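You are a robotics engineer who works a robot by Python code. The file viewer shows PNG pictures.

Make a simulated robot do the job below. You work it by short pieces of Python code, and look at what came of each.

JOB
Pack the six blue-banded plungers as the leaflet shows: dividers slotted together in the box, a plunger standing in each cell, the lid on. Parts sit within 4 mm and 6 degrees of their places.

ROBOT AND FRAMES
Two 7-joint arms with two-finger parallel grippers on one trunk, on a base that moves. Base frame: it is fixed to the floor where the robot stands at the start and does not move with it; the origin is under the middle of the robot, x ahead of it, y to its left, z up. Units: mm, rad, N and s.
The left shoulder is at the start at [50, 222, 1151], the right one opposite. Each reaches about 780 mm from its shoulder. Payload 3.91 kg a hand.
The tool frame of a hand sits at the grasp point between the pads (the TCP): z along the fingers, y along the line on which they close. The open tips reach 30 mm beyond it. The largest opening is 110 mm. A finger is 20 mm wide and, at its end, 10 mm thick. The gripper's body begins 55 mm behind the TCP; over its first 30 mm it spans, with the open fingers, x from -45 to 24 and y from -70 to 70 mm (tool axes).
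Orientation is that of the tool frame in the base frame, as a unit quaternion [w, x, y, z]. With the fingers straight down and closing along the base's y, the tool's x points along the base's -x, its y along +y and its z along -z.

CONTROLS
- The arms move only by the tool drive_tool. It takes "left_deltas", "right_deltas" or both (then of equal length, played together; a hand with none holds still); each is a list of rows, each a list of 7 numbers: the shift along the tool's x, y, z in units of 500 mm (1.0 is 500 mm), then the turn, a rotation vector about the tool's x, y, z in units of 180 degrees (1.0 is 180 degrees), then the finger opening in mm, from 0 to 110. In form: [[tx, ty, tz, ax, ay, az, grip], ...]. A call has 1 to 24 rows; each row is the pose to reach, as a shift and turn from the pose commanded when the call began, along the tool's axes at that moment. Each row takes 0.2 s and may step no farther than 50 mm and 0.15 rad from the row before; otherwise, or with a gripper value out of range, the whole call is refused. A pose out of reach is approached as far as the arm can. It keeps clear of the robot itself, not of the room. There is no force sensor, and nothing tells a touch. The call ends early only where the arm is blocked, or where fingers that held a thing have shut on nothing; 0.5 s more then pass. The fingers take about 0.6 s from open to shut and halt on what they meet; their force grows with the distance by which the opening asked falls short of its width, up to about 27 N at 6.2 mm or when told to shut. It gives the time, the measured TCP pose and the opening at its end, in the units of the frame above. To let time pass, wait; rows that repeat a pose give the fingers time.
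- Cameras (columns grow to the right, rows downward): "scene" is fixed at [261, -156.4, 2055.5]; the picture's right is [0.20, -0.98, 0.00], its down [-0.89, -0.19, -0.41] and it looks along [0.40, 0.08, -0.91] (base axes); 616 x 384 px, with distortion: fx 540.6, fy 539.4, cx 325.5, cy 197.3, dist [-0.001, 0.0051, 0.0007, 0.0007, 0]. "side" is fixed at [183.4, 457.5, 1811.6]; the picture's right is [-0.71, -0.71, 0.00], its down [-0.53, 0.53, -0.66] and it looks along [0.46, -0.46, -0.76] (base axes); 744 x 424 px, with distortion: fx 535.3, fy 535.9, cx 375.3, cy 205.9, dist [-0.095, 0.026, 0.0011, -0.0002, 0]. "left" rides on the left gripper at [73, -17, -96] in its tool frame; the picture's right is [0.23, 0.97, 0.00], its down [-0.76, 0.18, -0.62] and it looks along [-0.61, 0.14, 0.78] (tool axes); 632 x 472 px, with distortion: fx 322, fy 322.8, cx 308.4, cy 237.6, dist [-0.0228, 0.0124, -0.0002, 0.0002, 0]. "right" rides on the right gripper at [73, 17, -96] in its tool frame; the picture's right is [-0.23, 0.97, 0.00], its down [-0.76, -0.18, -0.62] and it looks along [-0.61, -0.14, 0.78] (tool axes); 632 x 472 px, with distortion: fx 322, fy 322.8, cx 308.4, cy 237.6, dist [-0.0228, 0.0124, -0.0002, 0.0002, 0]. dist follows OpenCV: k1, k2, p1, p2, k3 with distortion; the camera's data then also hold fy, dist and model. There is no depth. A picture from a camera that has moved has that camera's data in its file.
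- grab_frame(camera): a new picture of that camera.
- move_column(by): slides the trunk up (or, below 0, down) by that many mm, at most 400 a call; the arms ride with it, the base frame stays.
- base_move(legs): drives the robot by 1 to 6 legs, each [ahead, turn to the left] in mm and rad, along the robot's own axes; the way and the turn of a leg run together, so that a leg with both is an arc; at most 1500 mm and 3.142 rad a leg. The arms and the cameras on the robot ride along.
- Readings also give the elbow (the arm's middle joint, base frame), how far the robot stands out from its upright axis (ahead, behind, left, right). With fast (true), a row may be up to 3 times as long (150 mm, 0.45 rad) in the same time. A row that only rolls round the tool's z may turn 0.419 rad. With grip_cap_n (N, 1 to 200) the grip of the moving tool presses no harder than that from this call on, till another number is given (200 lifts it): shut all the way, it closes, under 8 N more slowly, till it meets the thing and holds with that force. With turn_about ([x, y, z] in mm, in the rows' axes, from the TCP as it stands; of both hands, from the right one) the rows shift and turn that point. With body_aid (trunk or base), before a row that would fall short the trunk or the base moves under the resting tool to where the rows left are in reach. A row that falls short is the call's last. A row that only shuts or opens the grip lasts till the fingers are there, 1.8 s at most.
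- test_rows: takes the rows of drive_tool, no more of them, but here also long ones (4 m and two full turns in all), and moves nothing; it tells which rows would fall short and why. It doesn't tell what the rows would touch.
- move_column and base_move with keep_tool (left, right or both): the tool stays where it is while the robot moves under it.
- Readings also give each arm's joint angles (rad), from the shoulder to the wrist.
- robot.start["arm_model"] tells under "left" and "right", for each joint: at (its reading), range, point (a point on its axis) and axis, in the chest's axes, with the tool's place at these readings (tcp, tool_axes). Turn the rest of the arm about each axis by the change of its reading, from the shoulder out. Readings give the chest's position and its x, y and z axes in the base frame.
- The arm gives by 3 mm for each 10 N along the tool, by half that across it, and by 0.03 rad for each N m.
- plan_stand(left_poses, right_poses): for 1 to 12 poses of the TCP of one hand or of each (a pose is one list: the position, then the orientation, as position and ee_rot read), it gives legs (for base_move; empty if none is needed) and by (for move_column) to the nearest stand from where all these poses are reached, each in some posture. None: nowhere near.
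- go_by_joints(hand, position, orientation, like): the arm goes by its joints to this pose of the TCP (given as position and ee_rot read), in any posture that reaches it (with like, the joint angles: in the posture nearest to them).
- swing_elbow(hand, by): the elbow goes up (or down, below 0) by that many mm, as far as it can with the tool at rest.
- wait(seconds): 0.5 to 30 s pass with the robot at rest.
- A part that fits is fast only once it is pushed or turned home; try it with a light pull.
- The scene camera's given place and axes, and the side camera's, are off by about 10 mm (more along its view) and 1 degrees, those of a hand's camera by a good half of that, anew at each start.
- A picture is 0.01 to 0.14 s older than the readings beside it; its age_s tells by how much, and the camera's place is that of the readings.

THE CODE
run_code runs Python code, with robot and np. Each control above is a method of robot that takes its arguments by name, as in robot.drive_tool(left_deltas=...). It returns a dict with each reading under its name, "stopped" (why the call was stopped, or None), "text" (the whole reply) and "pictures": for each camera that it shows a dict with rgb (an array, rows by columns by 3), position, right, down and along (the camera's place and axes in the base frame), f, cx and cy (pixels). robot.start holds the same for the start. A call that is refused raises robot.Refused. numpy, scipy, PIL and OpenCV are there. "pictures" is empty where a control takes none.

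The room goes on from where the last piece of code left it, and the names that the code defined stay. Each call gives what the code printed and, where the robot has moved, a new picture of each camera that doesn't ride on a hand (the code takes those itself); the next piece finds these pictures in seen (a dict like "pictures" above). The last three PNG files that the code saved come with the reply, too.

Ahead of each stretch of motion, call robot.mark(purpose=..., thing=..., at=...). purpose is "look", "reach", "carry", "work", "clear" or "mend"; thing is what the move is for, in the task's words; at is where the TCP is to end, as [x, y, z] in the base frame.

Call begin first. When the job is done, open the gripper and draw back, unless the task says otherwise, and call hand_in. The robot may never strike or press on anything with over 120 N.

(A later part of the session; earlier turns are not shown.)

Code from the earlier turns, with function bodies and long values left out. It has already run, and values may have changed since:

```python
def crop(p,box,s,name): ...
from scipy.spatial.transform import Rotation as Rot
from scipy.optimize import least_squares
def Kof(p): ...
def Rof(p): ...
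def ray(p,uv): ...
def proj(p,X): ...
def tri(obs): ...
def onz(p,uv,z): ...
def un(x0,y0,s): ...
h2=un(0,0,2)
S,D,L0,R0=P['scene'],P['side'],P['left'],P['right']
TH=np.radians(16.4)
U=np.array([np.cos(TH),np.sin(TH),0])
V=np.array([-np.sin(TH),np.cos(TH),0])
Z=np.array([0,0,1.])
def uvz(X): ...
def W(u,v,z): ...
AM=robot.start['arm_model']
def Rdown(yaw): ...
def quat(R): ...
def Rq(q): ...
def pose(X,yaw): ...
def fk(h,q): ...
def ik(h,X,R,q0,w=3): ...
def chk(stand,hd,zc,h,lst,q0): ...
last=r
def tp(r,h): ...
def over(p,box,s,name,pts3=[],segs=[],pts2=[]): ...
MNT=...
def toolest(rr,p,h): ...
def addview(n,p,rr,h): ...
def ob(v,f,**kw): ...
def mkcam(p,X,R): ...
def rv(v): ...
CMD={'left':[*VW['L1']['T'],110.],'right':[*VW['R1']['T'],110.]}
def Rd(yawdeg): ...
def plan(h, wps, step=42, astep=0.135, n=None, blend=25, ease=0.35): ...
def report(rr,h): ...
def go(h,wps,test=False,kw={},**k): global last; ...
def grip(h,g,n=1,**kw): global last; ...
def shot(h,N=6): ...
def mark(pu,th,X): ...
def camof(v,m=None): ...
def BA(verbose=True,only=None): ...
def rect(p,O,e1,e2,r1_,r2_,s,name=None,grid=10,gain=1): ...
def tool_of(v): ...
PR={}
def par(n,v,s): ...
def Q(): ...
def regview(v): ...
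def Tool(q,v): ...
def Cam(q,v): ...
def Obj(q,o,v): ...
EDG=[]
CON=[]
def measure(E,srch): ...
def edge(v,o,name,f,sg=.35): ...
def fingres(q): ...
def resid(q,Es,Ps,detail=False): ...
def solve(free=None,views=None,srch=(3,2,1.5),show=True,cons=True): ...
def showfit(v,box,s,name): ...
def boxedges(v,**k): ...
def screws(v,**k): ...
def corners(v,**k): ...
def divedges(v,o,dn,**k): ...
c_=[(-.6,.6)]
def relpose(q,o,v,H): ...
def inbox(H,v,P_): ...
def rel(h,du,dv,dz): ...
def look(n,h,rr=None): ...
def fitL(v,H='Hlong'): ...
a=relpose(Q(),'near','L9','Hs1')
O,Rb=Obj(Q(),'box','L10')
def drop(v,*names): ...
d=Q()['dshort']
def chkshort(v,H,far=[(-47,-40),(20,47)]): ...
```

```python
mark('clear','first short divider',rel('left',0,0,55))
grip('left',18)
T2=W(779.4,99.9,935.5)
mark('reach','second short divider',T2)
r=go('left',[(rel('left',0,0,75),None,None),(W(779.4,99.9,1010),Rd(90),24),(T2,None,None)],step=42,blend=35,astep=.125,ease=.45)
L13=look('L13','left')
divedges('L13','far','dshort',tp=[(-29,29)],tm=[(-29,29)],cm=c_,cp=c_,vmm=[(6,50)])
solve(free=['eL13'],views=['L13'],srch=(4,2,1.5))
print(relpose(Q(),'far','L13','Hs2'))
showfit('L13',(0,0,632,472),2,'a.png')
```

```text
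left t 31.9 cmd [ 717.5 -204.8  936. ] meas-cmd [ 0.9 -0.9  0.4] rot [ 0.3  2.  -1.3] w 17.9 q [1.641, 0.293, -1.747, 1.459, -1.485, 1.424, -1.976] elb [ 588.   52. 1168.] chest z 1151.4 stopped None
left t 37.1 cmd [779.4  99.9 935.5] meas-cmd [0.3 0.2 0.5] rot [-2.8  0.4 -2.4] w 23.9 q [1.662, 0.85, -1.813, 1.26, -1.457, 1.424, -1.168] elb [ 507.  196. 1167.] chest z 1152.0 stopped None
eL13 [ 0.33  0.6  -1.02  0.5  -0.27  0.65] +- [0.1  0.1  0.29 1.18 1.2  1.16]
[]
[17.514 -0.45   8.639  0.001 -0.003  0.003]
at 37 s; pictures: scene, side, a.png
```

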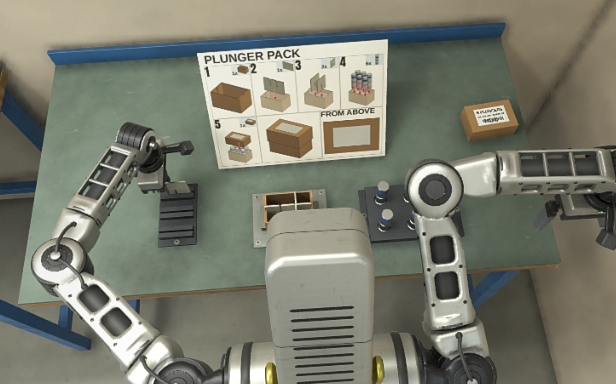

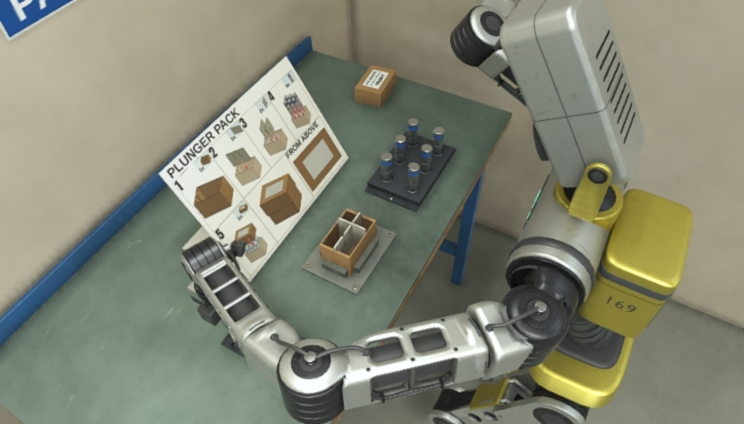

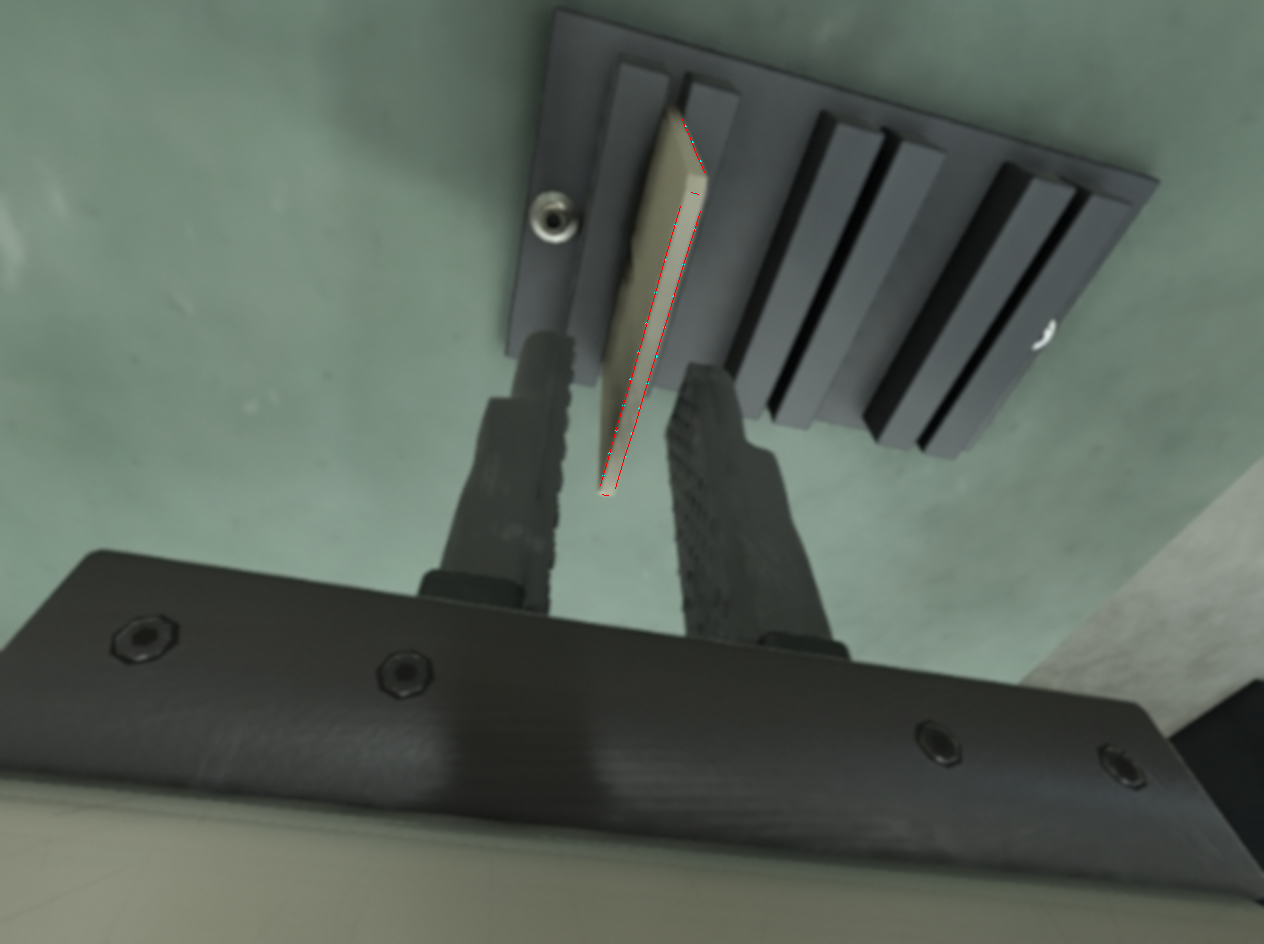

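```python
grip('left',0)
mark('carry','second short divider',W(716.6,-170,937))
wp=[(W(779.4,99.9,995),None,None),(W(748,-35,1048),Rd(48),None),(W(716.6,-170,1048),Rd(0),None),(W(716.6,-170,1018),None,None)]
r=go('left',wp,step=42,blend=35,astep=.125)
L14=look('L14','left')
boxedges('L14',oN=[(-52,52)],iN=[(-47,47)],oF=[(-52,-25),(-10,10)],iF=[(-47,-25),(-10,10)],oR=[(-32,-6),(14,32)],iR=[(-30,-8),(14,30)],iL=[(-30,-8),(14,30)],pR=[(-40,65)],pL=[(-65,35)])
solve(free=['eL14'],views=['L14'],srch=(4,2,1.5))
a=relpose(Q(),'far','L13','Hs2')
par('Hs2',[a[0],-.1,a[2],0,0,0],[3,.3,3,.003,.02,.003])
CON.append(lambda q:((q['Hs2']-relpose(q,'far','L13','Hs2'))/np.array([.2,1,.3,1,.005,1]))[[0,2,4]])
divedges('L14','Hs2','dshort',tp=[(-29,5)],tm=[(-29,5)],cm=c_,vmm=[(8,60)],vpm=[(8,60)],bp=[(-29,-16),(14,28)])
solve(free=['Hs2'],views=['L14'],srch=(2.5,1.5))
d=Q()['dshort']; print(inbox('Hs2','L14',[(0,0,0),(0,0,-d[3]),(0,d[1],-d[3]),(0,-d[1],-d[3])]), uvz(Tool(Q(),'L14')[0]))
showfit('L14',(150,0,480,220),3.7,'a.png')
```

```text
left t 37.7 cmd [779.4  99.9 935.5] meas-cmd [0.2 0.  0.5] rot [-1.6 -1.2 -2.4] w 1.9 q [1.662, 0.85, -1.813, 1.26, -1.457, 1.424, -1.168] elb [ 507.  196. 1167.] chest z 1152.0 stopped None
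left t 42.2 cmd [ 716.6 -170.  1018. ] meas-cmd [ 1.1  0.1 -0.5] rot [-2.   0.3  0.7] w 1.9 q [1.765, 0.403, -1.655, 1.522, -1.391, 1.571, -2.019] elb [ 572.   81. 1204.] chest z 1152.1 stopped None
eL14 [-0.26 -0.53  0.44  0.73 -0.   -1.51] +- [0.13 0.14 0.14 1.19 1.12 1.04]
[('L14', 'box', 'iR', 3, -0.4, 0.08), ('L14', 'plate', 'pR', 8, 0.46, 0.07)]
Hs2 [17.52 -0.08  8.56  1.01 -0.59  1.47] +- [0.09 0.07 0.28 1.11 2.83 2.08]
[('L14', 'box', 'iR', 3, -0.4, 0.08), ('L14', 'plate', 'pR', 8, 0.47, 0.07)]
[[ -0.075  16.737  91.339]
 [ -0.048  16.653  19.299]
 [ 33.244  16.651  19.312]
 [-33.339  16.656  19.286]] [ 716.015 -169.639 1018.203]
at 42 s; pictures: scene, side, a.png
```

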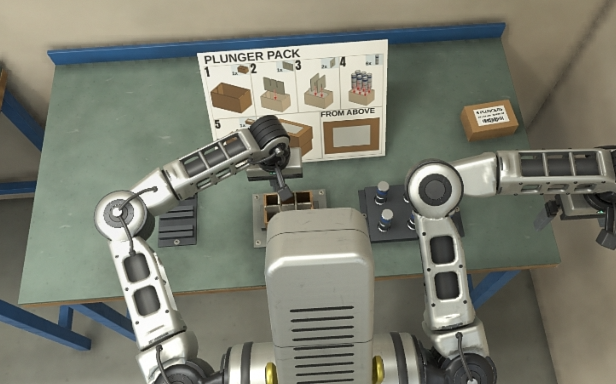

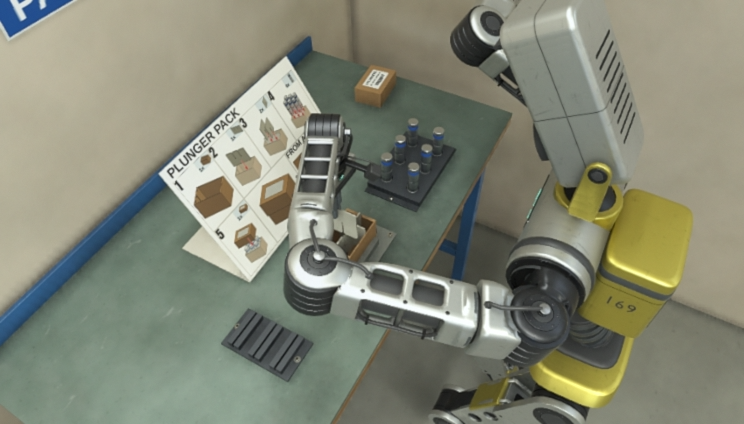

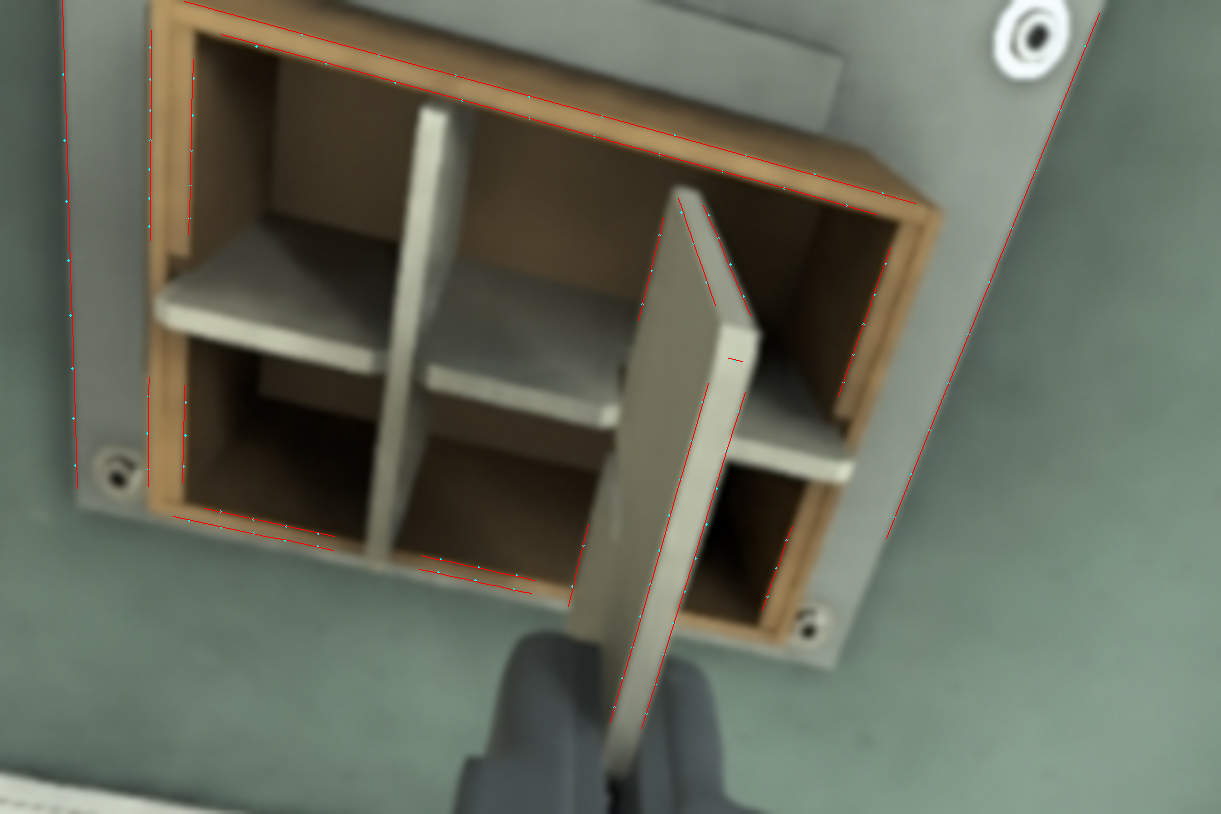

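```python
r=go('left',[(rel('left',0,.7,-4),None,None),(rel('left',0,.7,-32),None,None)],n=6,ease=.8)
L15=look('L15','left')
chkshort('L15','Hs2',far=[(-50,-28),(-10,5)])
dz=Tool(Q(),'L15')[0][2]-CMD['left'][0][2]
slip=np.abs(L15['f32'][80:110,335:360].mean(2)/L15['f32'][100:110,342:346].mean()-L14['f32'][80:110,335:360].mean(2)/L14['f32'][100:110,342:346].mean()).mean()
divedges('L15','Hs2','dshort',cm=c_,tm=[(-29,5)]); 
for E in EDG[-2:]: measure(E,3)
e=np.concatenate(resid(Q(),EDG[-2:],[],True)); n_=len(EDG[-2]['uv']); del EDG[-2:]
print(dz,e,n_)
if dz<2.5 and np.abs(e).max()<.8 and n_==1:
    r=go('left',[(rel('left',0,0,-49.8),None,None)],n=7,ease=.7)
    L16=look('L16','left'); chkshort('L16','Hs2',far=[(-50,-30),(-12,-4)])
```

```text
left t 43.6 cmd [ 716.6 -169.3  986. ] meas-cmd [0.1 0.3 0.4] rot [-2.   0.3  0.7] w 1.9 q [1.726, 0.408, -1.703, 1.541, -1.424, 1.503, -2.012] elb [ 575.   84. 1192.] chest z 1152.1 stopped None
eL15 [-0.6   0.11 -0.15  0.42  0.06 -2.02] +- [0.09 0.11 0.12 1.22 1.12 1.13]
[('L15', 'box', 'oR', 8, 0.39, 0.08)]
[[ -0.415  18.025  59.169]
 [ -0.364  17.905 -12.872]
 [ 32.928  17.908 -12.848]
 [-33.655  17.901 -12.895]] [ 715.645 -168.362  986.038]
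[('tp', array([0.1, 0.1, 0.1, 0.1, 0.1, 0.1, 0.1, 0.1, 0.2, 0.1])), ('tm', array([-0.2, -0. ,  0.1, -0. , -0.4, -0.4, -0.3, -0.1, -0.1,  0.1])), ('cm', array([], dtype=float64))]
0.037566203163919454 [-0.201 -0.     0.1   -0.    -0.401 -0.4   -0.3   -0.1   -0.1    0.1  ] 0
at 44 s; pictures: scene, side, a.png
```

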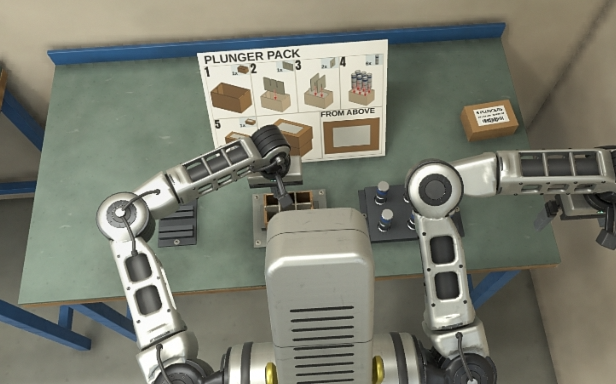

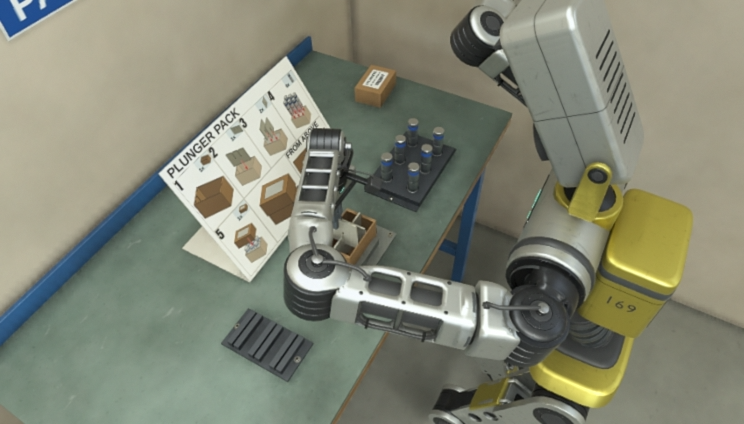

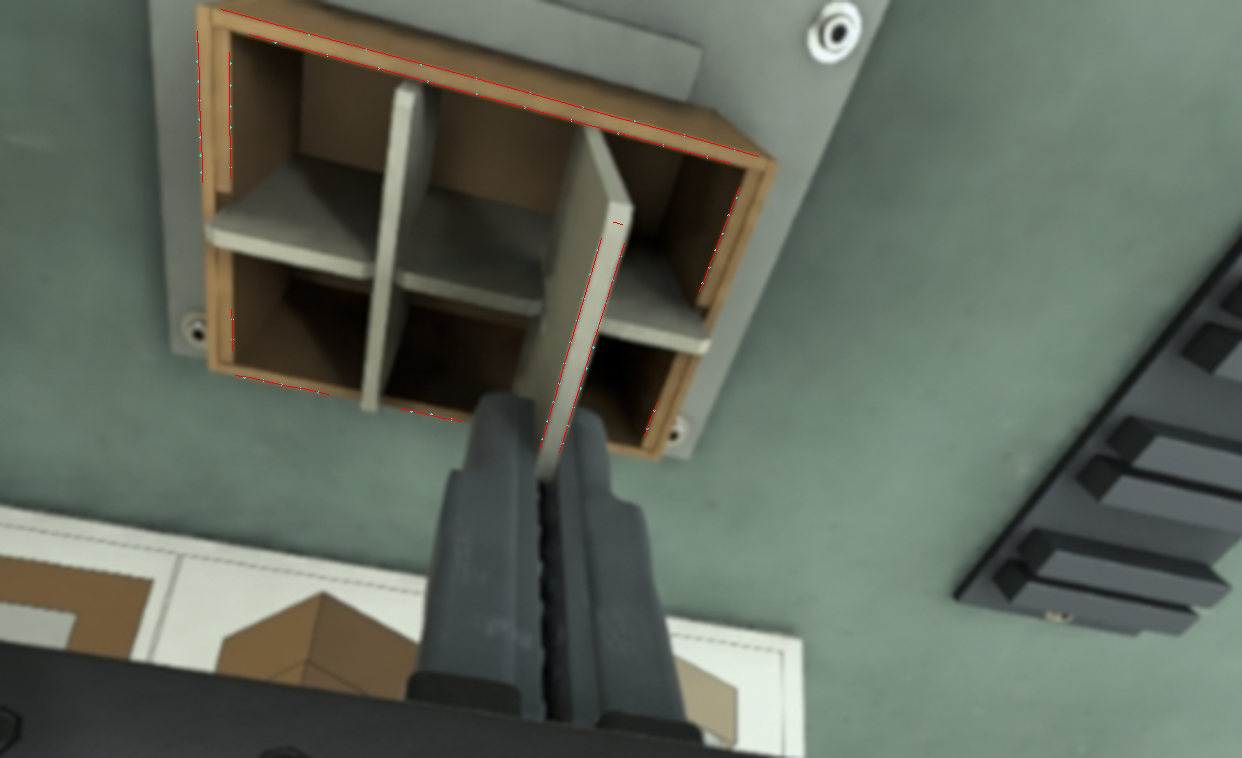

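```python
r=go('left',[(rel('left',.2,0,-49.7),None,None)],n=7,ease=.7)
L16=look('L16','left'); chkshort('L16','Hs2',far=[(-50,-30),(-12,-4)])
```

```text
left t 45.2 cmd [ 716.8 -169.3  936.3] meas-cmd [0.3 1.9 2.7] rot [-1.7  2.3  0.7] w 1.9 q [1.644, 0.401, -1.745, 1.536, -1.496, 1.426, -2.007] elb [ 579.   82. 1168.] chest z 1152.2 stopped None
eL16 [-0.51 -0.46 -0.24  0.84  0.06 -3.02] +- [0.05 0.07 0.08 1.34 1.03 0.99]
[('L16', 'box', 'oR', 10, 0.54, 0.05), ('L16', 'box', 'iR', 8, -0.44, 0.1)]
[[  0.191  17.705  11.53 ]
 [  0.158  17.6   -60.51 ]
 [ 33.449  17.571 -60.526]
 [-33.134  17.629 -60.495]] [ 716.217 -168.731  938.378]
[('tp', array([0.3, 0.2, 0.3, 0.2, 0.3, 0.3, 0.3, 0.2, 0.2, 0.2])), ('tm', array([-0.2, -0.3, -0.2, -0.1, -0. ,  0.1,  0.1,  0.1, -0.1, -0. ])), ('cm', array([0.2]))]
at 45 s; pictures: scene, side, a.png
```

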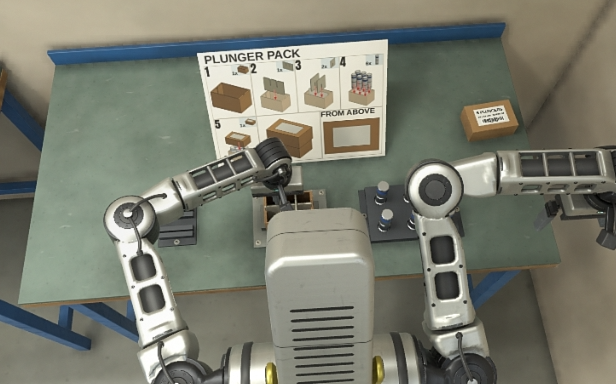

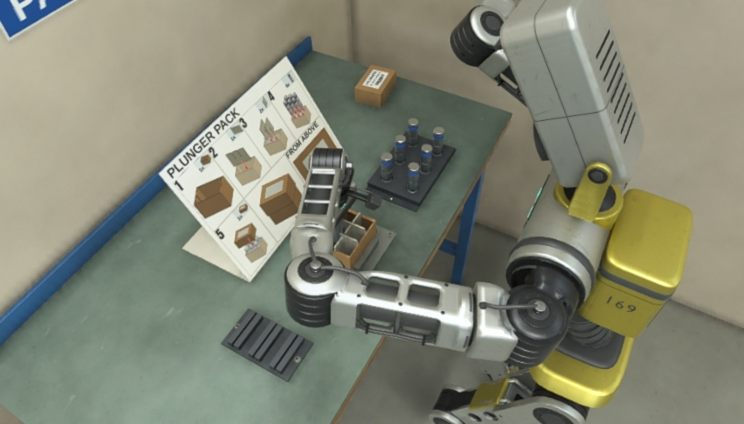

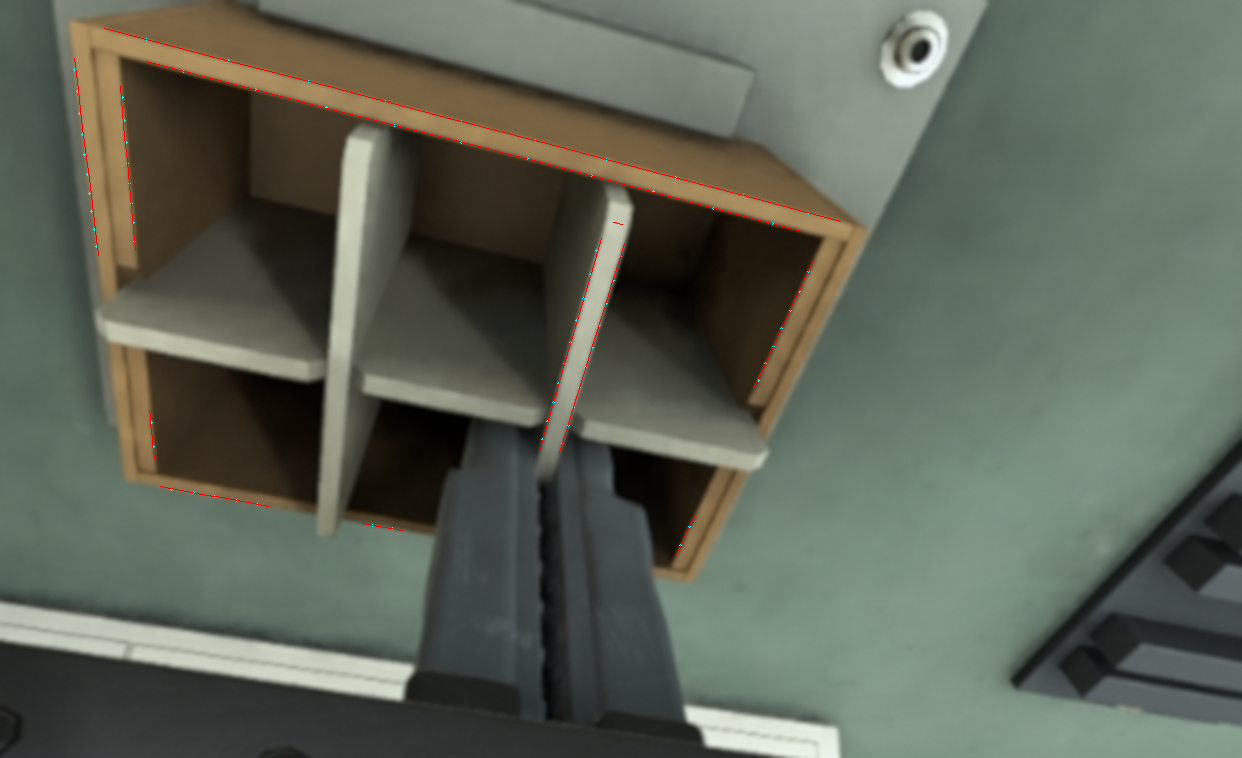

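```python
def camat(h,X,R):
    m=Q()['m'+h]; return mkcam(L0,X+R@(MNT[h][0]+m[:3]),R@rv(m[3:])@MNT[h][1])
bc=[W(698.5+a*37,-186.5+b*57,z) for z in(945,860) for a in(-1,1) for b in(-1,1)]
ch=np.array(last['chest position']); Rc=np.array(last['chest axes']).T; print(uvz(ch))
ql=np.array(last['left_joint angles']); qr=np.array(last['right_joint angles'])
for X,t,y in [((650,70,1020),40,0),((670,60,1020),45,0),((660,60,1030),35,-10)]:
    R=rv(-U*np.radians(t))@Rd(y)
    q,e=ik('left',Rc.T@(W(*X)-ch),Rc.T@R,ql); print(X,t,y,uvz(R[:,2]),q,e,uvz(Rc@fk('left',q)[2][3]+ch))
    print(proj(camat('left',W(*X),R),bc).round().T); print(proj(camat('left',W(*X)+90*U,R),bc).round().T)
q0=np.array([1.7,.9,-1.75,1.6,-1.45,1.45,.5])
chk((245,-236),TH-.012,1151,'right',[((654,-406,1010),180),((654,-406,960),180),((724,-545,960),180),((654,-545,960),180),((716,-186,1060),180),((681,-152,965),180),((716,-152,965),180),((716,-152,1060),-90),((716,-152,965),135),((654,-545,960),135),((654,-545,960),-90),((716,-152,965),-45),((654,-545,960),-45)],q0)
```

```text
[ 243.608 -234.835 1152.2  ]
(650, 70, 1020) 40 0 [ 0.    -0.643 -0.766] [ 0.902  1.311 -0.732  1.734 -1.052  1.513 -2.74 ] 0.0335258388055692 [ 378.025  270.283 1108.533]
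[[110. 180. 120. 181. 189. 258. 189. 249.]
 [ 38.  80. 115. 162.  42.  77. 108. 146.]]
[[ 91. 178. 107. 180. 189. 272. 189. 260.]
 [-96. -70.  18.  58. -63. -39.  26.  59.]]
(670, 60, 1020) 45 0 [-0.    -0.707 -0.707] [ 0.877  1.22  -0.682  1.645 -1.041  1.527 -2.758] 0.035396819408281814 [ 396.336  261.019 1091.141]
[[145. 212. 151. 208. 223. 290. 219. 277.]
 [ 21.  60. 101. 147.  30.  63.  98. 136.]]
[[ 135.  218.  144.  213.  229.  312.  224.  294.]
 [-117. -102.    1.   36.  -79.  -61.   13.   44.]]
(660, 60, 1030) 35 -10 [ 0.    -0.574 -0.819] [ 1.128  1.274 -0.923  1.739 -1.11   1.536 -2.835] 0.03883518028080957 [ 396.28   265.821 1119.295]
[[101. 178. 124. 193. 176. 251. 187. 254.]
 [ 69.  93. 143. 175.  58.  76. 123. 148.]]
[[ 60. 150.  95. 174. 157. 244. 173. 250.]
 [-61. -58.  49.  71. -49. -46.  41.  58.]]
right (654, -406, 1010) 180 [ 1.882  0.769 -1.787  1.919 -1.361  1.499  1.106] 0.0 [ 508. -654. 1216.]
right (654, -406, 960) 180 [ 1.732  0.776 -1.771  1.933 -1.494  1.449  1.129] 0.0 [ 514. -656. 1183.]
right (724, -545, 960) 180 [ 1.677  0.955 -1.724  1.582 -1.51   1.504  0.607] 0.0 [ 477. -693. 1168.]
right (654, -545, 960) 180 [ 1.653  1.152 -1.674  1.906 -1.549  1.533  0.74 ] 0.0 [ 428. -724. 1160.]
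right (716, -186, 1060) 180 [ 1.922 -0.02  -1.76   1.147 -1.171  1.545  1.116] 0.0 [ 573. -437. 1250.]
right (681, -152, 965) 180 [ 1.709 -0.068 -1.741  1.269 -1.385  1.442  1.301] 0.0 [ 586. -423. 1188.]
right (716, -152, 965) 180 [ 1.678 -0.117 -1.727  1.077 -1.397  1.474  1.166] 0.0 [ 585. -408. 1179.]
right (716, -152, 1060) -90 [ 1.898 -0.14  -1.735  1.006 -1.186  1.573 -0.464] 0.0 [ 571. -401. 1242.]
right (716, -152, 965) 135 [ 1.683 -0.118 -1.735  1.078 -1.388  1.469  1.95 ] 0.0 [ 585. -408. 1181.]
right (654, -545, 960) 135 [ 1.653  1.152 -1.675  1.906 -1.548  1.533  1.525] 0.0 [ 428. -724. 1160.]
right (654, -545, 960) -90 [ 1.653  1.152 -1.674  1.906 -1.549  1.533 -0.831] 0.0 [ 428. -724. 1160.]
right (716, -152, 965) -45 [ 1.677 -0.116 -1.725  1.079 -1.398  1.475 -1.19 ] 0.0 [ 585. -408. 1179.]
right (654, -545, 960) -45 [ 1.652  1.153 -1.673  1.906 -1.549  1.533 -1.616] 0.0 [ 428. -724. 1160.]
at 45 s; pictures: none, as the robot has not moved
```

```python
Rp=rv(-U*np.radians(38))@Rd(0); XP=W(605,70,1030)
wp=[(rel('left',0,0,75),None,None),(XP,Rp,None)]
mark('clear','second short divider',XP)
grip('left',18)
go('left',wp,test=True,blend=35)
r=go('left',wp,blend=35)
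L17=look('L17','left')
crop(L17,(0,0,632,472),2,'a.png')
```

```text
left t 45.9 cmd [ 716.8 -169.3  936.3] meas-cmd [0.5 0.8 0.3] rot [0.  0.  0.7] w 17.8 q [1.642, 0.4, -1.747, 1.538, -1.499, 1.424, -2.005] elb [ 576.   81. 1167.] chest z 1152.1 stopped None
11 every row is in reach
left t 48.6 cmd [ 605.   70. 1030.] meas-cmd [1.5 1.5 0.5] rot [-4.2 -6.2 -3.9] w 17.8 q [1.566, 1.518, -1.468, 1.909, -0.925, 1.401, -2.768] elb [ 334.  281. 1155.] chest z 1152.0 stopped None
at 49 s; pictures: scene, side, a.png
```

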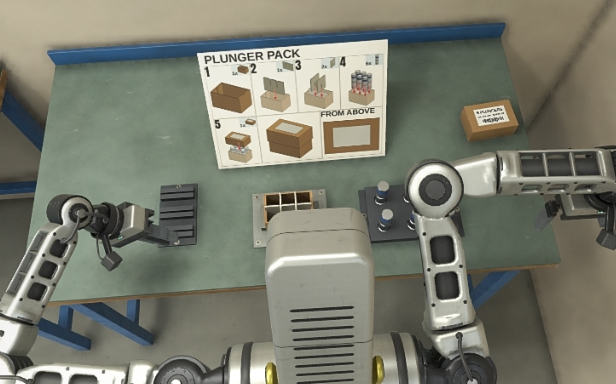

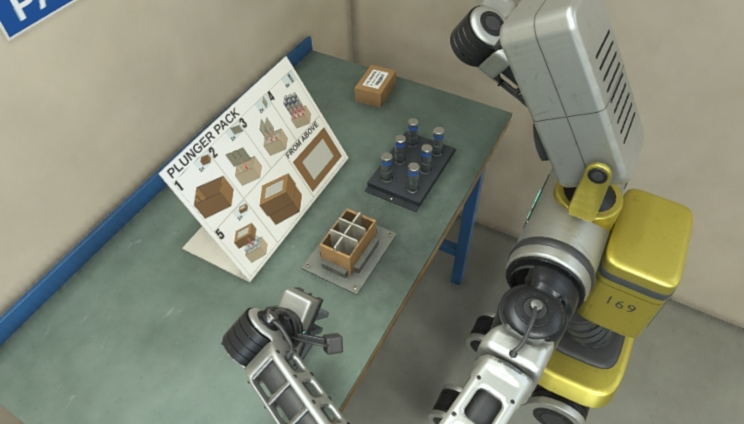

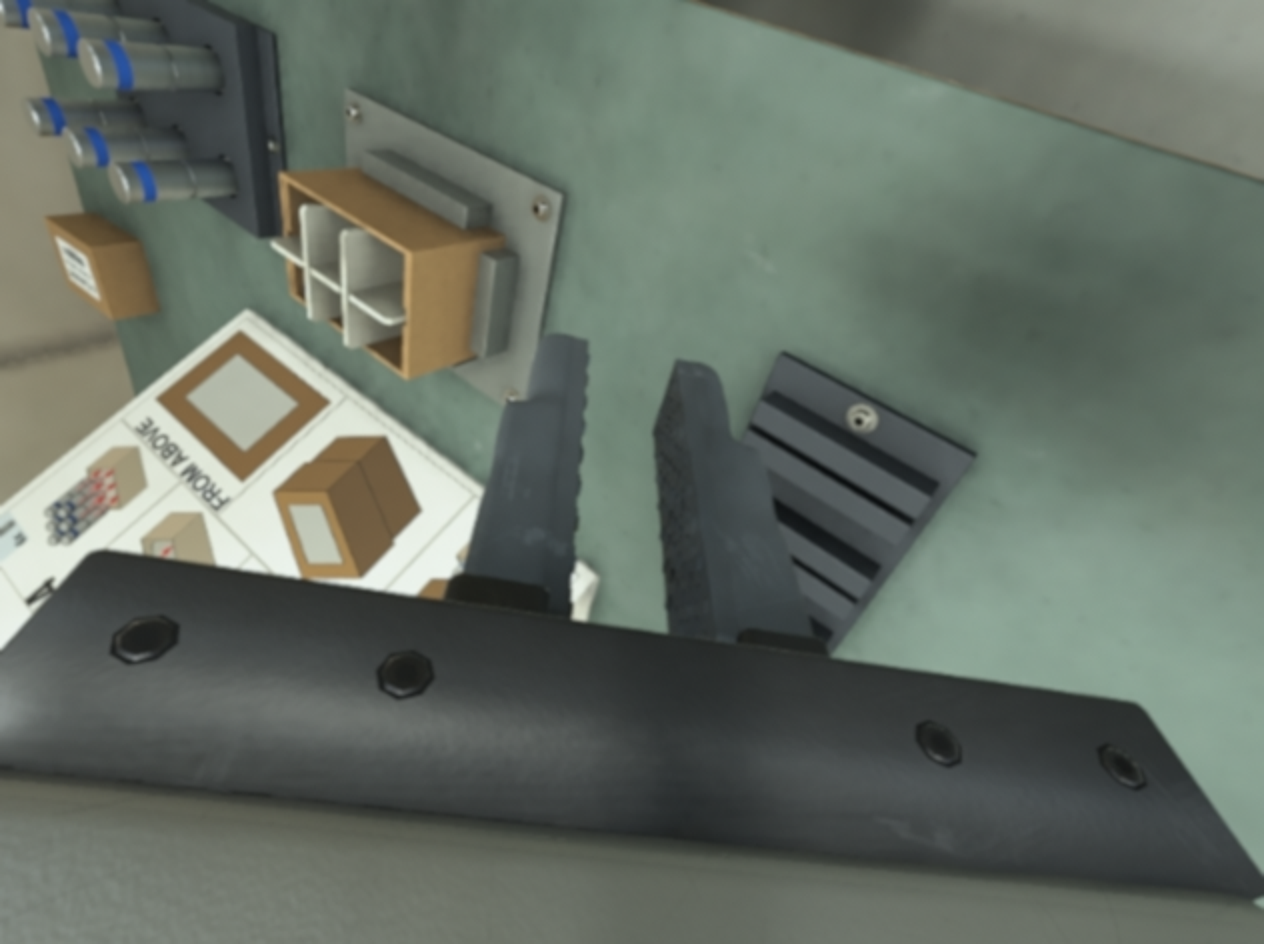

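```python
X1=W(654,-406,1065); 
q,e=ik('right',Rc.T@(X1-ch),Rc.T@Rd(180),q0); print(q,e)
mark('reach','first plunger',W(654,-406,960))
try:
    r=robot.go_by_joints(hand='right',position=[float(x) for x in X1],orientation=[float(x) for x in quat(Rd(180))],like=[float(x) for x in q]); last=r
    CMD['right']=[X1,Rd(180),110.]; report(r,'right'); print(r['text'])
    R2=look('R2','right'); crop(R2,(0,0,632,472),2,'a.png')
except robot.Refused as ex: print('refused',ex)
```

```text
[ 2.03   0.752 -1.8    1.867 -1.228  1.563  1.065] 0.01250577940121446
refused it found no way there; nothing moved
at 49 s; pictures: scene, side
```

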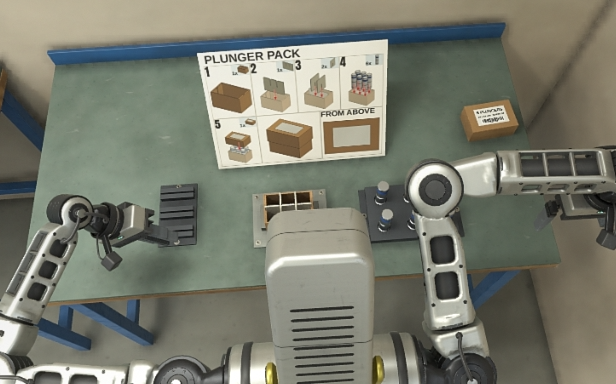

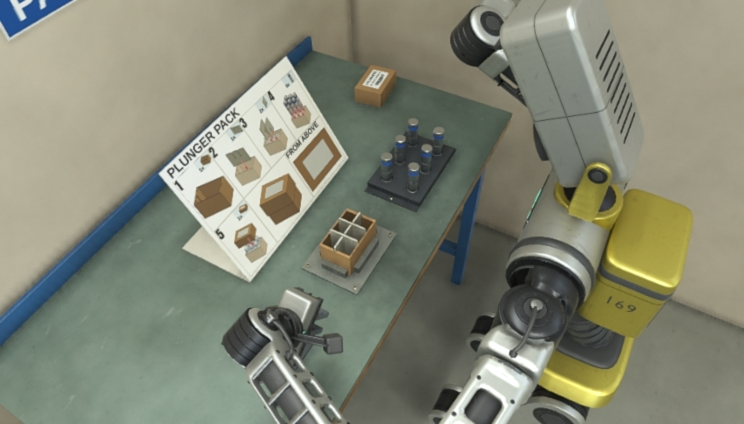

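```python
def rowsfor(h,poses,g=44):
    X0,R0_,_=CMD[h]
    return [list(map(float,np.r_[R0_.T@(X-X0)/500,Rot.from_matrix(R0_.T@R).as_rotvec()/np.pi,g])) for X,R in poses]
def tilt(fw,lf=0): return rv(-V*np.radians(fw)+U*np.radians(lf))
def bywrist(w,R): return (W(*w)+190*R[:,2],R)
tail=[(W(654,-406,1020),Rd(179)),(W(654,-406,960),Rd(179)),(W(654,-406,1060),Rd(179)),(W(716,-152,1060),Rd(179)),(W(716,-152,960),Rd(179))]
cands={'plain':[(W(600,-560,1100),Rd(90))],
 't45':[bywrist((610,-560,1250),tilt(35)@Rd(80)),bywrist((630,-400,1190),tilt(45)@Rd(150))],
 't60':[bywrist((600,-580,1230),tilt(50)@Rd(80)),bywrist((610,-380,1160),tilt(60)@Rd(150))],
 't30':[bywrist((680,-580,1230),tilt(25)@Rd(80)),bywrist((720,-400,1180),tilt(30)@Rd(150))],
}
for k,c in cands.items():
    print(k,[uvz(x).round() for x,_ in c],robot.test_rows(right_deltas=rowsfor('right',c+tail))['text'])
```

```text
plain [array([ 600., -560., 1100.])] right hand would fall short: row 2, 3, 4, 5, 6 (row 2: the arm would meet the robot's body; short by 158.0 mm and 1.361 rad; another posture of the arm reaches the last pose; with body_aid the robot looks for a place from which the rows are in reach)
t45 [array([ 719., -560., 1094.]), array([ 764., -400., 1056.])] right hand would fall short: row 2, 3, 4, 5, 6, 7 (row 2: joint 2, 3 at its end (1 is at the shoulder); short by 150.0 mm and 1.1 rad; another posture of the arm reaches the last pose; with body_aid the robot looks for a place from which the rows are in reach)
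t60 [array([ 746., -580., 1108.]), array([ 775., -380., 1065.])] right hand would fall short: row 2, 3, 4, 5, 6, 7 (row 2: joint 2, 3 at its end (1 is at the shoulder); short by 172.0 mm and 1.082 rad; another posture of the arm reaches the last pose; with body_aid the robot looks for a place from which the rows are in reach)
t30 [array([ 760., -580., 1058.]), array([ 815., -400., 1015.])] right hand would fall short: row 2, 3, 4, 5, 6, 7 (row 2: the arm would meet the robot's body; short by 143.0 mm and 0.908 rad; another posture of the arm reaches the last pose; with body_aid the robot looks for a place from which the rows are in reach)
at 49 s; pictures: scene, side
```

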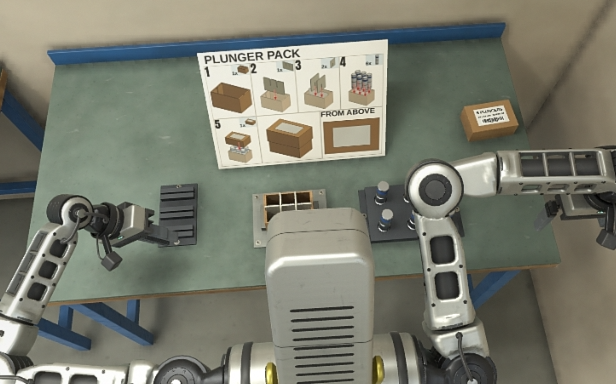

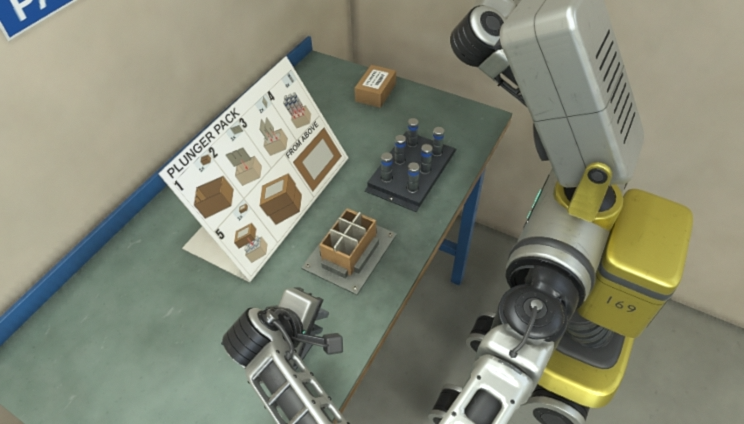

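```python
def wfk(h,q):
    p,R,J=fk(h,q); return Rc@p+ch,Rc@R,J@Rc.T+ch
def jpath(qa,qb,n=13):
    return [wfk('right',qa+(qb-qa)*t) for t in np.linspace(0,1,n)]
def dev(Pth):
    X=np.array([p[0] for p in Pth]); a,b=X[0],X[-1]; t=np.clip((X-a)@(b-a)/((b-a)@(b-a)),0,1); return np.linalg.norm(X-a-t[:,None]*(b-a),axis=1).max(), min(a[2],b[2])-X[:,2].min()
qr=np.array(last['right_joint angles'])
def cost(q):
    Pth=jpath(qr,q,9); X,R,J=Pth[-1]; d,s=dev(Pth)
    return np.r_[(X-W(680,-430,1070))/40,Rot.from_matrix(R@Rd(180).T).as_rotvec()*2,max(0,d-170)/3,max(0,s-20)/3,max(0,q[2]+.7)*20,max(0,1000-min(p[2][3][2] for p in Pth))/5]
rg=np.array(AM['right']['range'])
s=least_squares(cost,[1.1,.4,-.7,1.8,-.7,1.8,1.0],bounds=(rg[:,0]+.08,rg[:,1]-.08)); qm=s.x; print(qm)
Pth=jpath(qr,qm); print(dev(Pth))
for X,R,J in Pth: print(uvz(X).round(),uvz(R[:,2]).round(2),'cam',uvz(X+R@MNT['right'][0]).round(),'elb',uvz(J[3]).round(),'wr',uvz(J[5]).round())
```

```text
[ 0.971  0.042 -0.672  1.224  0.945  1.927  2.922]
(np.float64(173.68993112484404), np.float64(0.0))
[ 532. -711. 1155.] [ 0. -0. -1.] cam [ 459. -693. 1251.] elb [ 548. -426. 1300.] wr [ 531. -711. 1345.]
[ 518. -730. 1185.] [-0.08 -0.14 -0.99] cam [ 457. -686. 1281.] elb [ 560. -431. 1279.] wr [ 533. -703. 1372.]
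[ 509. -740. 1218.] [-0.18 -0.28 -0.94] cam [ 463. -671. 1308.] elb [ 570. -435. 1257.] wr [ 543. -686. 1397.]
[ 507. -740. 1252.] [-0.28 -0.41 -0.87] cam [ 477. -651. 1330.] elb [ 578. -439. 1233.] wr [ 559. -661. 1417.]
[ 512. -730. 1285.] [-0.38 -0.53 -0.76] cam [ 498. -625. 1345.] elb [ 584. -442. 1209.] wr [ 583. -629. 1429.]
[ 525. -711. 1314.] [-0.46 -0.63 -0.62] cam [ 524. -595. 1351.] elb [ 588. -445. 1184.] wr [ 613. -590. 1432.]
[ 545. -683. 1336.] [-0.53 -0.71 -0.45] cam [ 554. -562. 1346.] elb [ 589. -447. 1158.] wr [ 646. -548. 1422.]
[ 571. -649. 1348.] [-0.58 -0.77 -0.27] cam [ 586. -529. 1331.] elb [ 589. -449. 1131.] wr [ 681. -502. 1399.]
[ 601. -609. 1350.] [-0.59 -0.8  -0.07] cam [ 616. -497. 1305.] elb [ 586. -451. 1104.] wr [ 714. -457. 1363.]
[ 632. -565. 1338.] [-0.58 -0.81  0.13] cam [ 643. -466. 1268.] elb [ 580. -453. 1077.] wr [ 741. -412. 1312.]
[ 660. -519. 1313.] [-0.53 -0.78  0.33] cam [ 665. -437. 1222.] elb [ 571. -456. 1050.] wr [ 761. -370. 1250.]
[ 684. -472. 1275.] [-0.45 -0.73  0.51] cam [ 680. -413. 1169.] elb [ 560. -458. 1023.] wr [ 770. -334. 1177.]
[ 700. -427. 1226.] [-0.35 -0.65  0.67] cam [ 686. -392. 1110.] elb [ 546. -460.  997.] wr [ 766. -303. 1098.]
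at 49 s; pictures: none, as the robot has not moved
```

```python
rng=np.random.default_rng(0)
for q3max in (-.3,-.6):
    lo=rg[:,0]+.08; hi=rg[:,1]-.08; hi[2]=q3max; hi[4]=-.05; lo[5]=.8; lo[1]=0
    def cost(q):
        Pth=jpath(qr,q,9); X,R,J=Pth[-1]; d,s=dev(Pth)
        return np.r_[(X-W(660,-450,1080))/50,Rot.from_matrix(R@Rd(180).T).as_rotvec()*3,max(0,d-170)/3,max(0,s-20)/3,max(0,940-min(p[2][3][2] for p in Pth))/5]
    best=min((least_squares(cost,np.clip(np.array([.8,.4,-.5,1.8,-.4,1.8,.5])+rng.normal(0,.3,7),lo+.01,hi-.01),bounds=(lo,hi),max_nfev=60) for i in range(4)),key=lambda s:s.cost)
    qm=best.x; print(qm,best.cost); Pth=jpath(qr,qm,7); print(dev(Pth))
    for X,R,J in Pth: print(uvz(X).round(),uvz(R[:,2]).round(2),'cam',uvz(X+R@MNT['right'][0]).round(),'elb',uvz(J[3]).round(),'wr',uvz(J[5]).round())
    if q3max==-.3: qm3=qm
```

```text
[ 1.236  0.439 -0.3    2.433 -0.408  1.927  2.395] 20.77329616509014
(np.float64(171.30641790103172), np.float64(0.0))
[ 532. -711. 1155.] [ 0. -0. -1.] cam [ 459. -693. 1251.] elb [ 548. -426. 1300.] wr [ 531. -711. 1345.]
[ 416. -713. 1180.] [-0.29 -0.01 -0.96] cam [ 392. -661. 1287.] elb [ 566. -455. 1268.] wr [ 471. -711. 1362.]
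[ 336. -665. 1220.] [-0.49  0.08 -0.87] cam [ 368. -601. 1318.] elb [ 577. -483. 1233.] wr [ 430. -680. 1384.]
[ 304. -588. 1251.] [-0.59  0.2  -0.79] cam [ 383. -535. 1328.] elb [ 582. -509. 1195.] wr [ 415. -625. 1400.]
[ 312. -504. 1255.] [-0.59  0.29 -0.76] cam [ 419. -480. 1308.] elb [ 580. -534. 1156.] wr [ 424. -559. 1398.]
[ 341. -437. 1222.] [-0.55  0.3  -0.78] cam [ 456. -445. 1261.] elb [ 570. -558. 1118.] wr [ 446. -494. 1370.]
[ 367. -398. 1160.] [-0.52  0.22 -0.82] cam [ 478. -431. 1197.] elb [ 553. -581. 1081.] wr [ 466. -439. 1317.]
[ 1.423  0.334 -0.6    2.433 -0.288  1.927  2.548] 23.102147792317737
(np.float64(171.42217515392153), np.float64(0.0))
[ 532. -711. 1155.] [ 0. -0. -1.] cam [ 459. -693. 1251.] elb [ 548. -426. 1300.] wr [ 531. -711. 1345.]
[ 418. -714. 1197.] [-0.24 -0.07 -0.97] cam [ 389. -653. 1299.] elb [ 562. -450. 1277.] wr [ 463. -700. 1381.]
[ 338. -662. 1242.] [-0.42 -0.05 -0.91] cam [ 362. -584. 1332.] elb [ 572. -471. 1252.] wr [ 417. -652. 1414.]
[ 302. -581. 1269.] [-0.51 -0.   -0.86] cam [ 374. -510. 1338.] elb [ 579. -491. 1224.] wr [ 400. -580. 1432.]
[ 304. -496. 1263.] [-0.54  0.02 -0.84] cam [ 406. -451. 1313.] elb [ 582. -510. 1193.] wr [ 407. -499. 1423.]
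[ 326. -433. 1222.] [-0.54 -0.04 -0.84] cam [ 439. -416. 1263.] elb [ 581. -529. 1161.] wr [ 428. -425. 1382.]
[ 345. -402. 1157.] [-0.53 -0.17 -0.83] cam [ 459. -405. 1201.] elb [ 575. -547. 1127.] wr [ 446. -371. 1315.]
at 49 s; pictures: none, as the robot has not moved
```

```python
def ik3(X,R,q3,qi):
    def f(q):
        p,Rr,_=wfk('right',q); return np.r_[p-X,300*Rot.from_matrix(Rr@R.T).as_rotvec(),300*(q[2]-q3)]
    s=least_squares(f,qi,bounds=(rg[:,0],rg[:,1])); return s.x,np.linalg.norm(s.fun)
qe,_=ik('right',Rc.T@(W(654,-406,1040)-ch),Rc.T@Rd(180),q0)
for w,t,lf in [((680,-520,1220),38,0),((640,-520,1220),45,0),((620,-560,1260),50,0),((640,-480,1280),55,0),((600,-520,1230),55,0),((700,-520,1180),30,0),((600,-600,1220),45,-15)]:
  for q3 in (-.1,-.3):
    X,R=bywrist(w,tilt(t,lf)@Rd(170)); q,e=ik3(X,R,q3,[.9,.3,-.2,1.7,-.2,1.8,.3]); Pth=jpath(qr,q)
    print(w,t,q3,uvz(X).round(),q,round(e,1),np.round(dev(Pth)),np.round(dev(jpath(q,qe))),'elb',uvz(Pth[-1][2][3]).round())
```

```text
(680, -520, 1220) 38 -0.1 [ 797. -520. 1070.] [ 0.864  0.346 -0.1    1.781 -2.751  1.932  0.344] 0.0 [340.   0.] [130.   0.] elb [ 517. -559.  985.]
(680, -520, 1220) 38 -0.3 [ 797. -520. 1070.] [ 0.911  0.554 -0.3    1.781 -2.518  1.825  0.544] 0.0 [354.   0.] [91.  0.] elb [ 504. -611. 1010.]
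(640, -520, 1220) 45 -0.1 [ 774. -520. 1086.] [ 0.795  0.424 -0.1    1.954 -2.688  1.886  0.423] 0.0 [330.   0.] [117.   0.] elb [ 498. -580.  976.]
(640, -520, 1220) 45 -0.3 [ 774. -520. 1086.] [ 0.851  0.66  -0.3    1.954 -2.474  1.754  0.64 ] 0.0 [347.   0.] [79.  0.] elb [ 482. -637. 1009.]
(620, -560, 1260) 50 -0.1 [ 766. -560. 1138.] [ 0.881  0.63  -0.1    1.954 -2.481  1.826  0.48 ] 0.0 [331.   0.] [101.   0.] elb [ 489. -633. 1014.]
(620, -560, 1260) 50 -0.3 [ 766. -560. 1138.] [ 0.941  0.85  -0.3    1.954 -2.302  1.668  0.651] 0.0 [353.   0.] [69.  0.] elb [ 463. -679. 1049.]
(640, -480, 1280) 55 -0.1 [ 796. -480. 1171.] [ 0.996  0.244 -0.107  1.906 -2.862  1.902  0.363] 4.0 [348.   0.] [140.   0.] elb [ 544. -530. 1012.]
(640, -480, 1280) 55 -0.3 [ 796. -480. 1171.] [ 1.047  0.457 -0.3    1.905 -2.655  1.818  0.591] 0.0 [362.   0.] [100.   0.] elb [ 533. -586. 1034.]
(600, -520, 1230) 55 -0.1 [ 756. -520. 1121.] [ 0.769  0.52  -0.1    2.107 -2.633  1.801  0.515] 0.0 [332.   0.] [108.   0.] elb [ 484. -606.  980.]
(600, -520, 1230) 55 -0.3 [ 756. -520. 1121.] [ 0.834  0.778 -0.3    2.107 -2.452  1.647  0.741] 0.0 [352.   0.] [70.  0.] elb [ 462. -664. 1021.]
(700, -520, 1180) 30 -0.1 [ 795. -520. 1015.] [ 0.795  0.321 -0.1    1.71  -2.776  1.94   0.316] 0.0 [340.   0.] [129.   0.] elb [ 506. -552.  968.]
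(700, -520, 1180) 30 -0.3 [ 795. -520. 1015.] [ 0.839  0.518 -0.3    1.71  -2.539  1.843  0.509] 0.0 [351.   0.] [93.  0.] elb [ 497. -602.  992.]
(600, -600, 1220) 45 -0.1 [ 733. -644. 1091.] [ 0.655  0.949 -0.1    2.014 -2.448  1.703  0.462] 0.0 [316.   0.] [67.  0.] elb [ 411. -699. 1026.]
(600, -600, 1220) 45 -0.3 [ 733. -644. 1091.] [ 0.733  1.143 -0.3    2.014 -2.316  1.562  0.61 ] 0.0 [340.   0.] [50.  1.] elb [ 389. -727. 1069.]
at 49 s; pictures: none, as the robot has not moved
```

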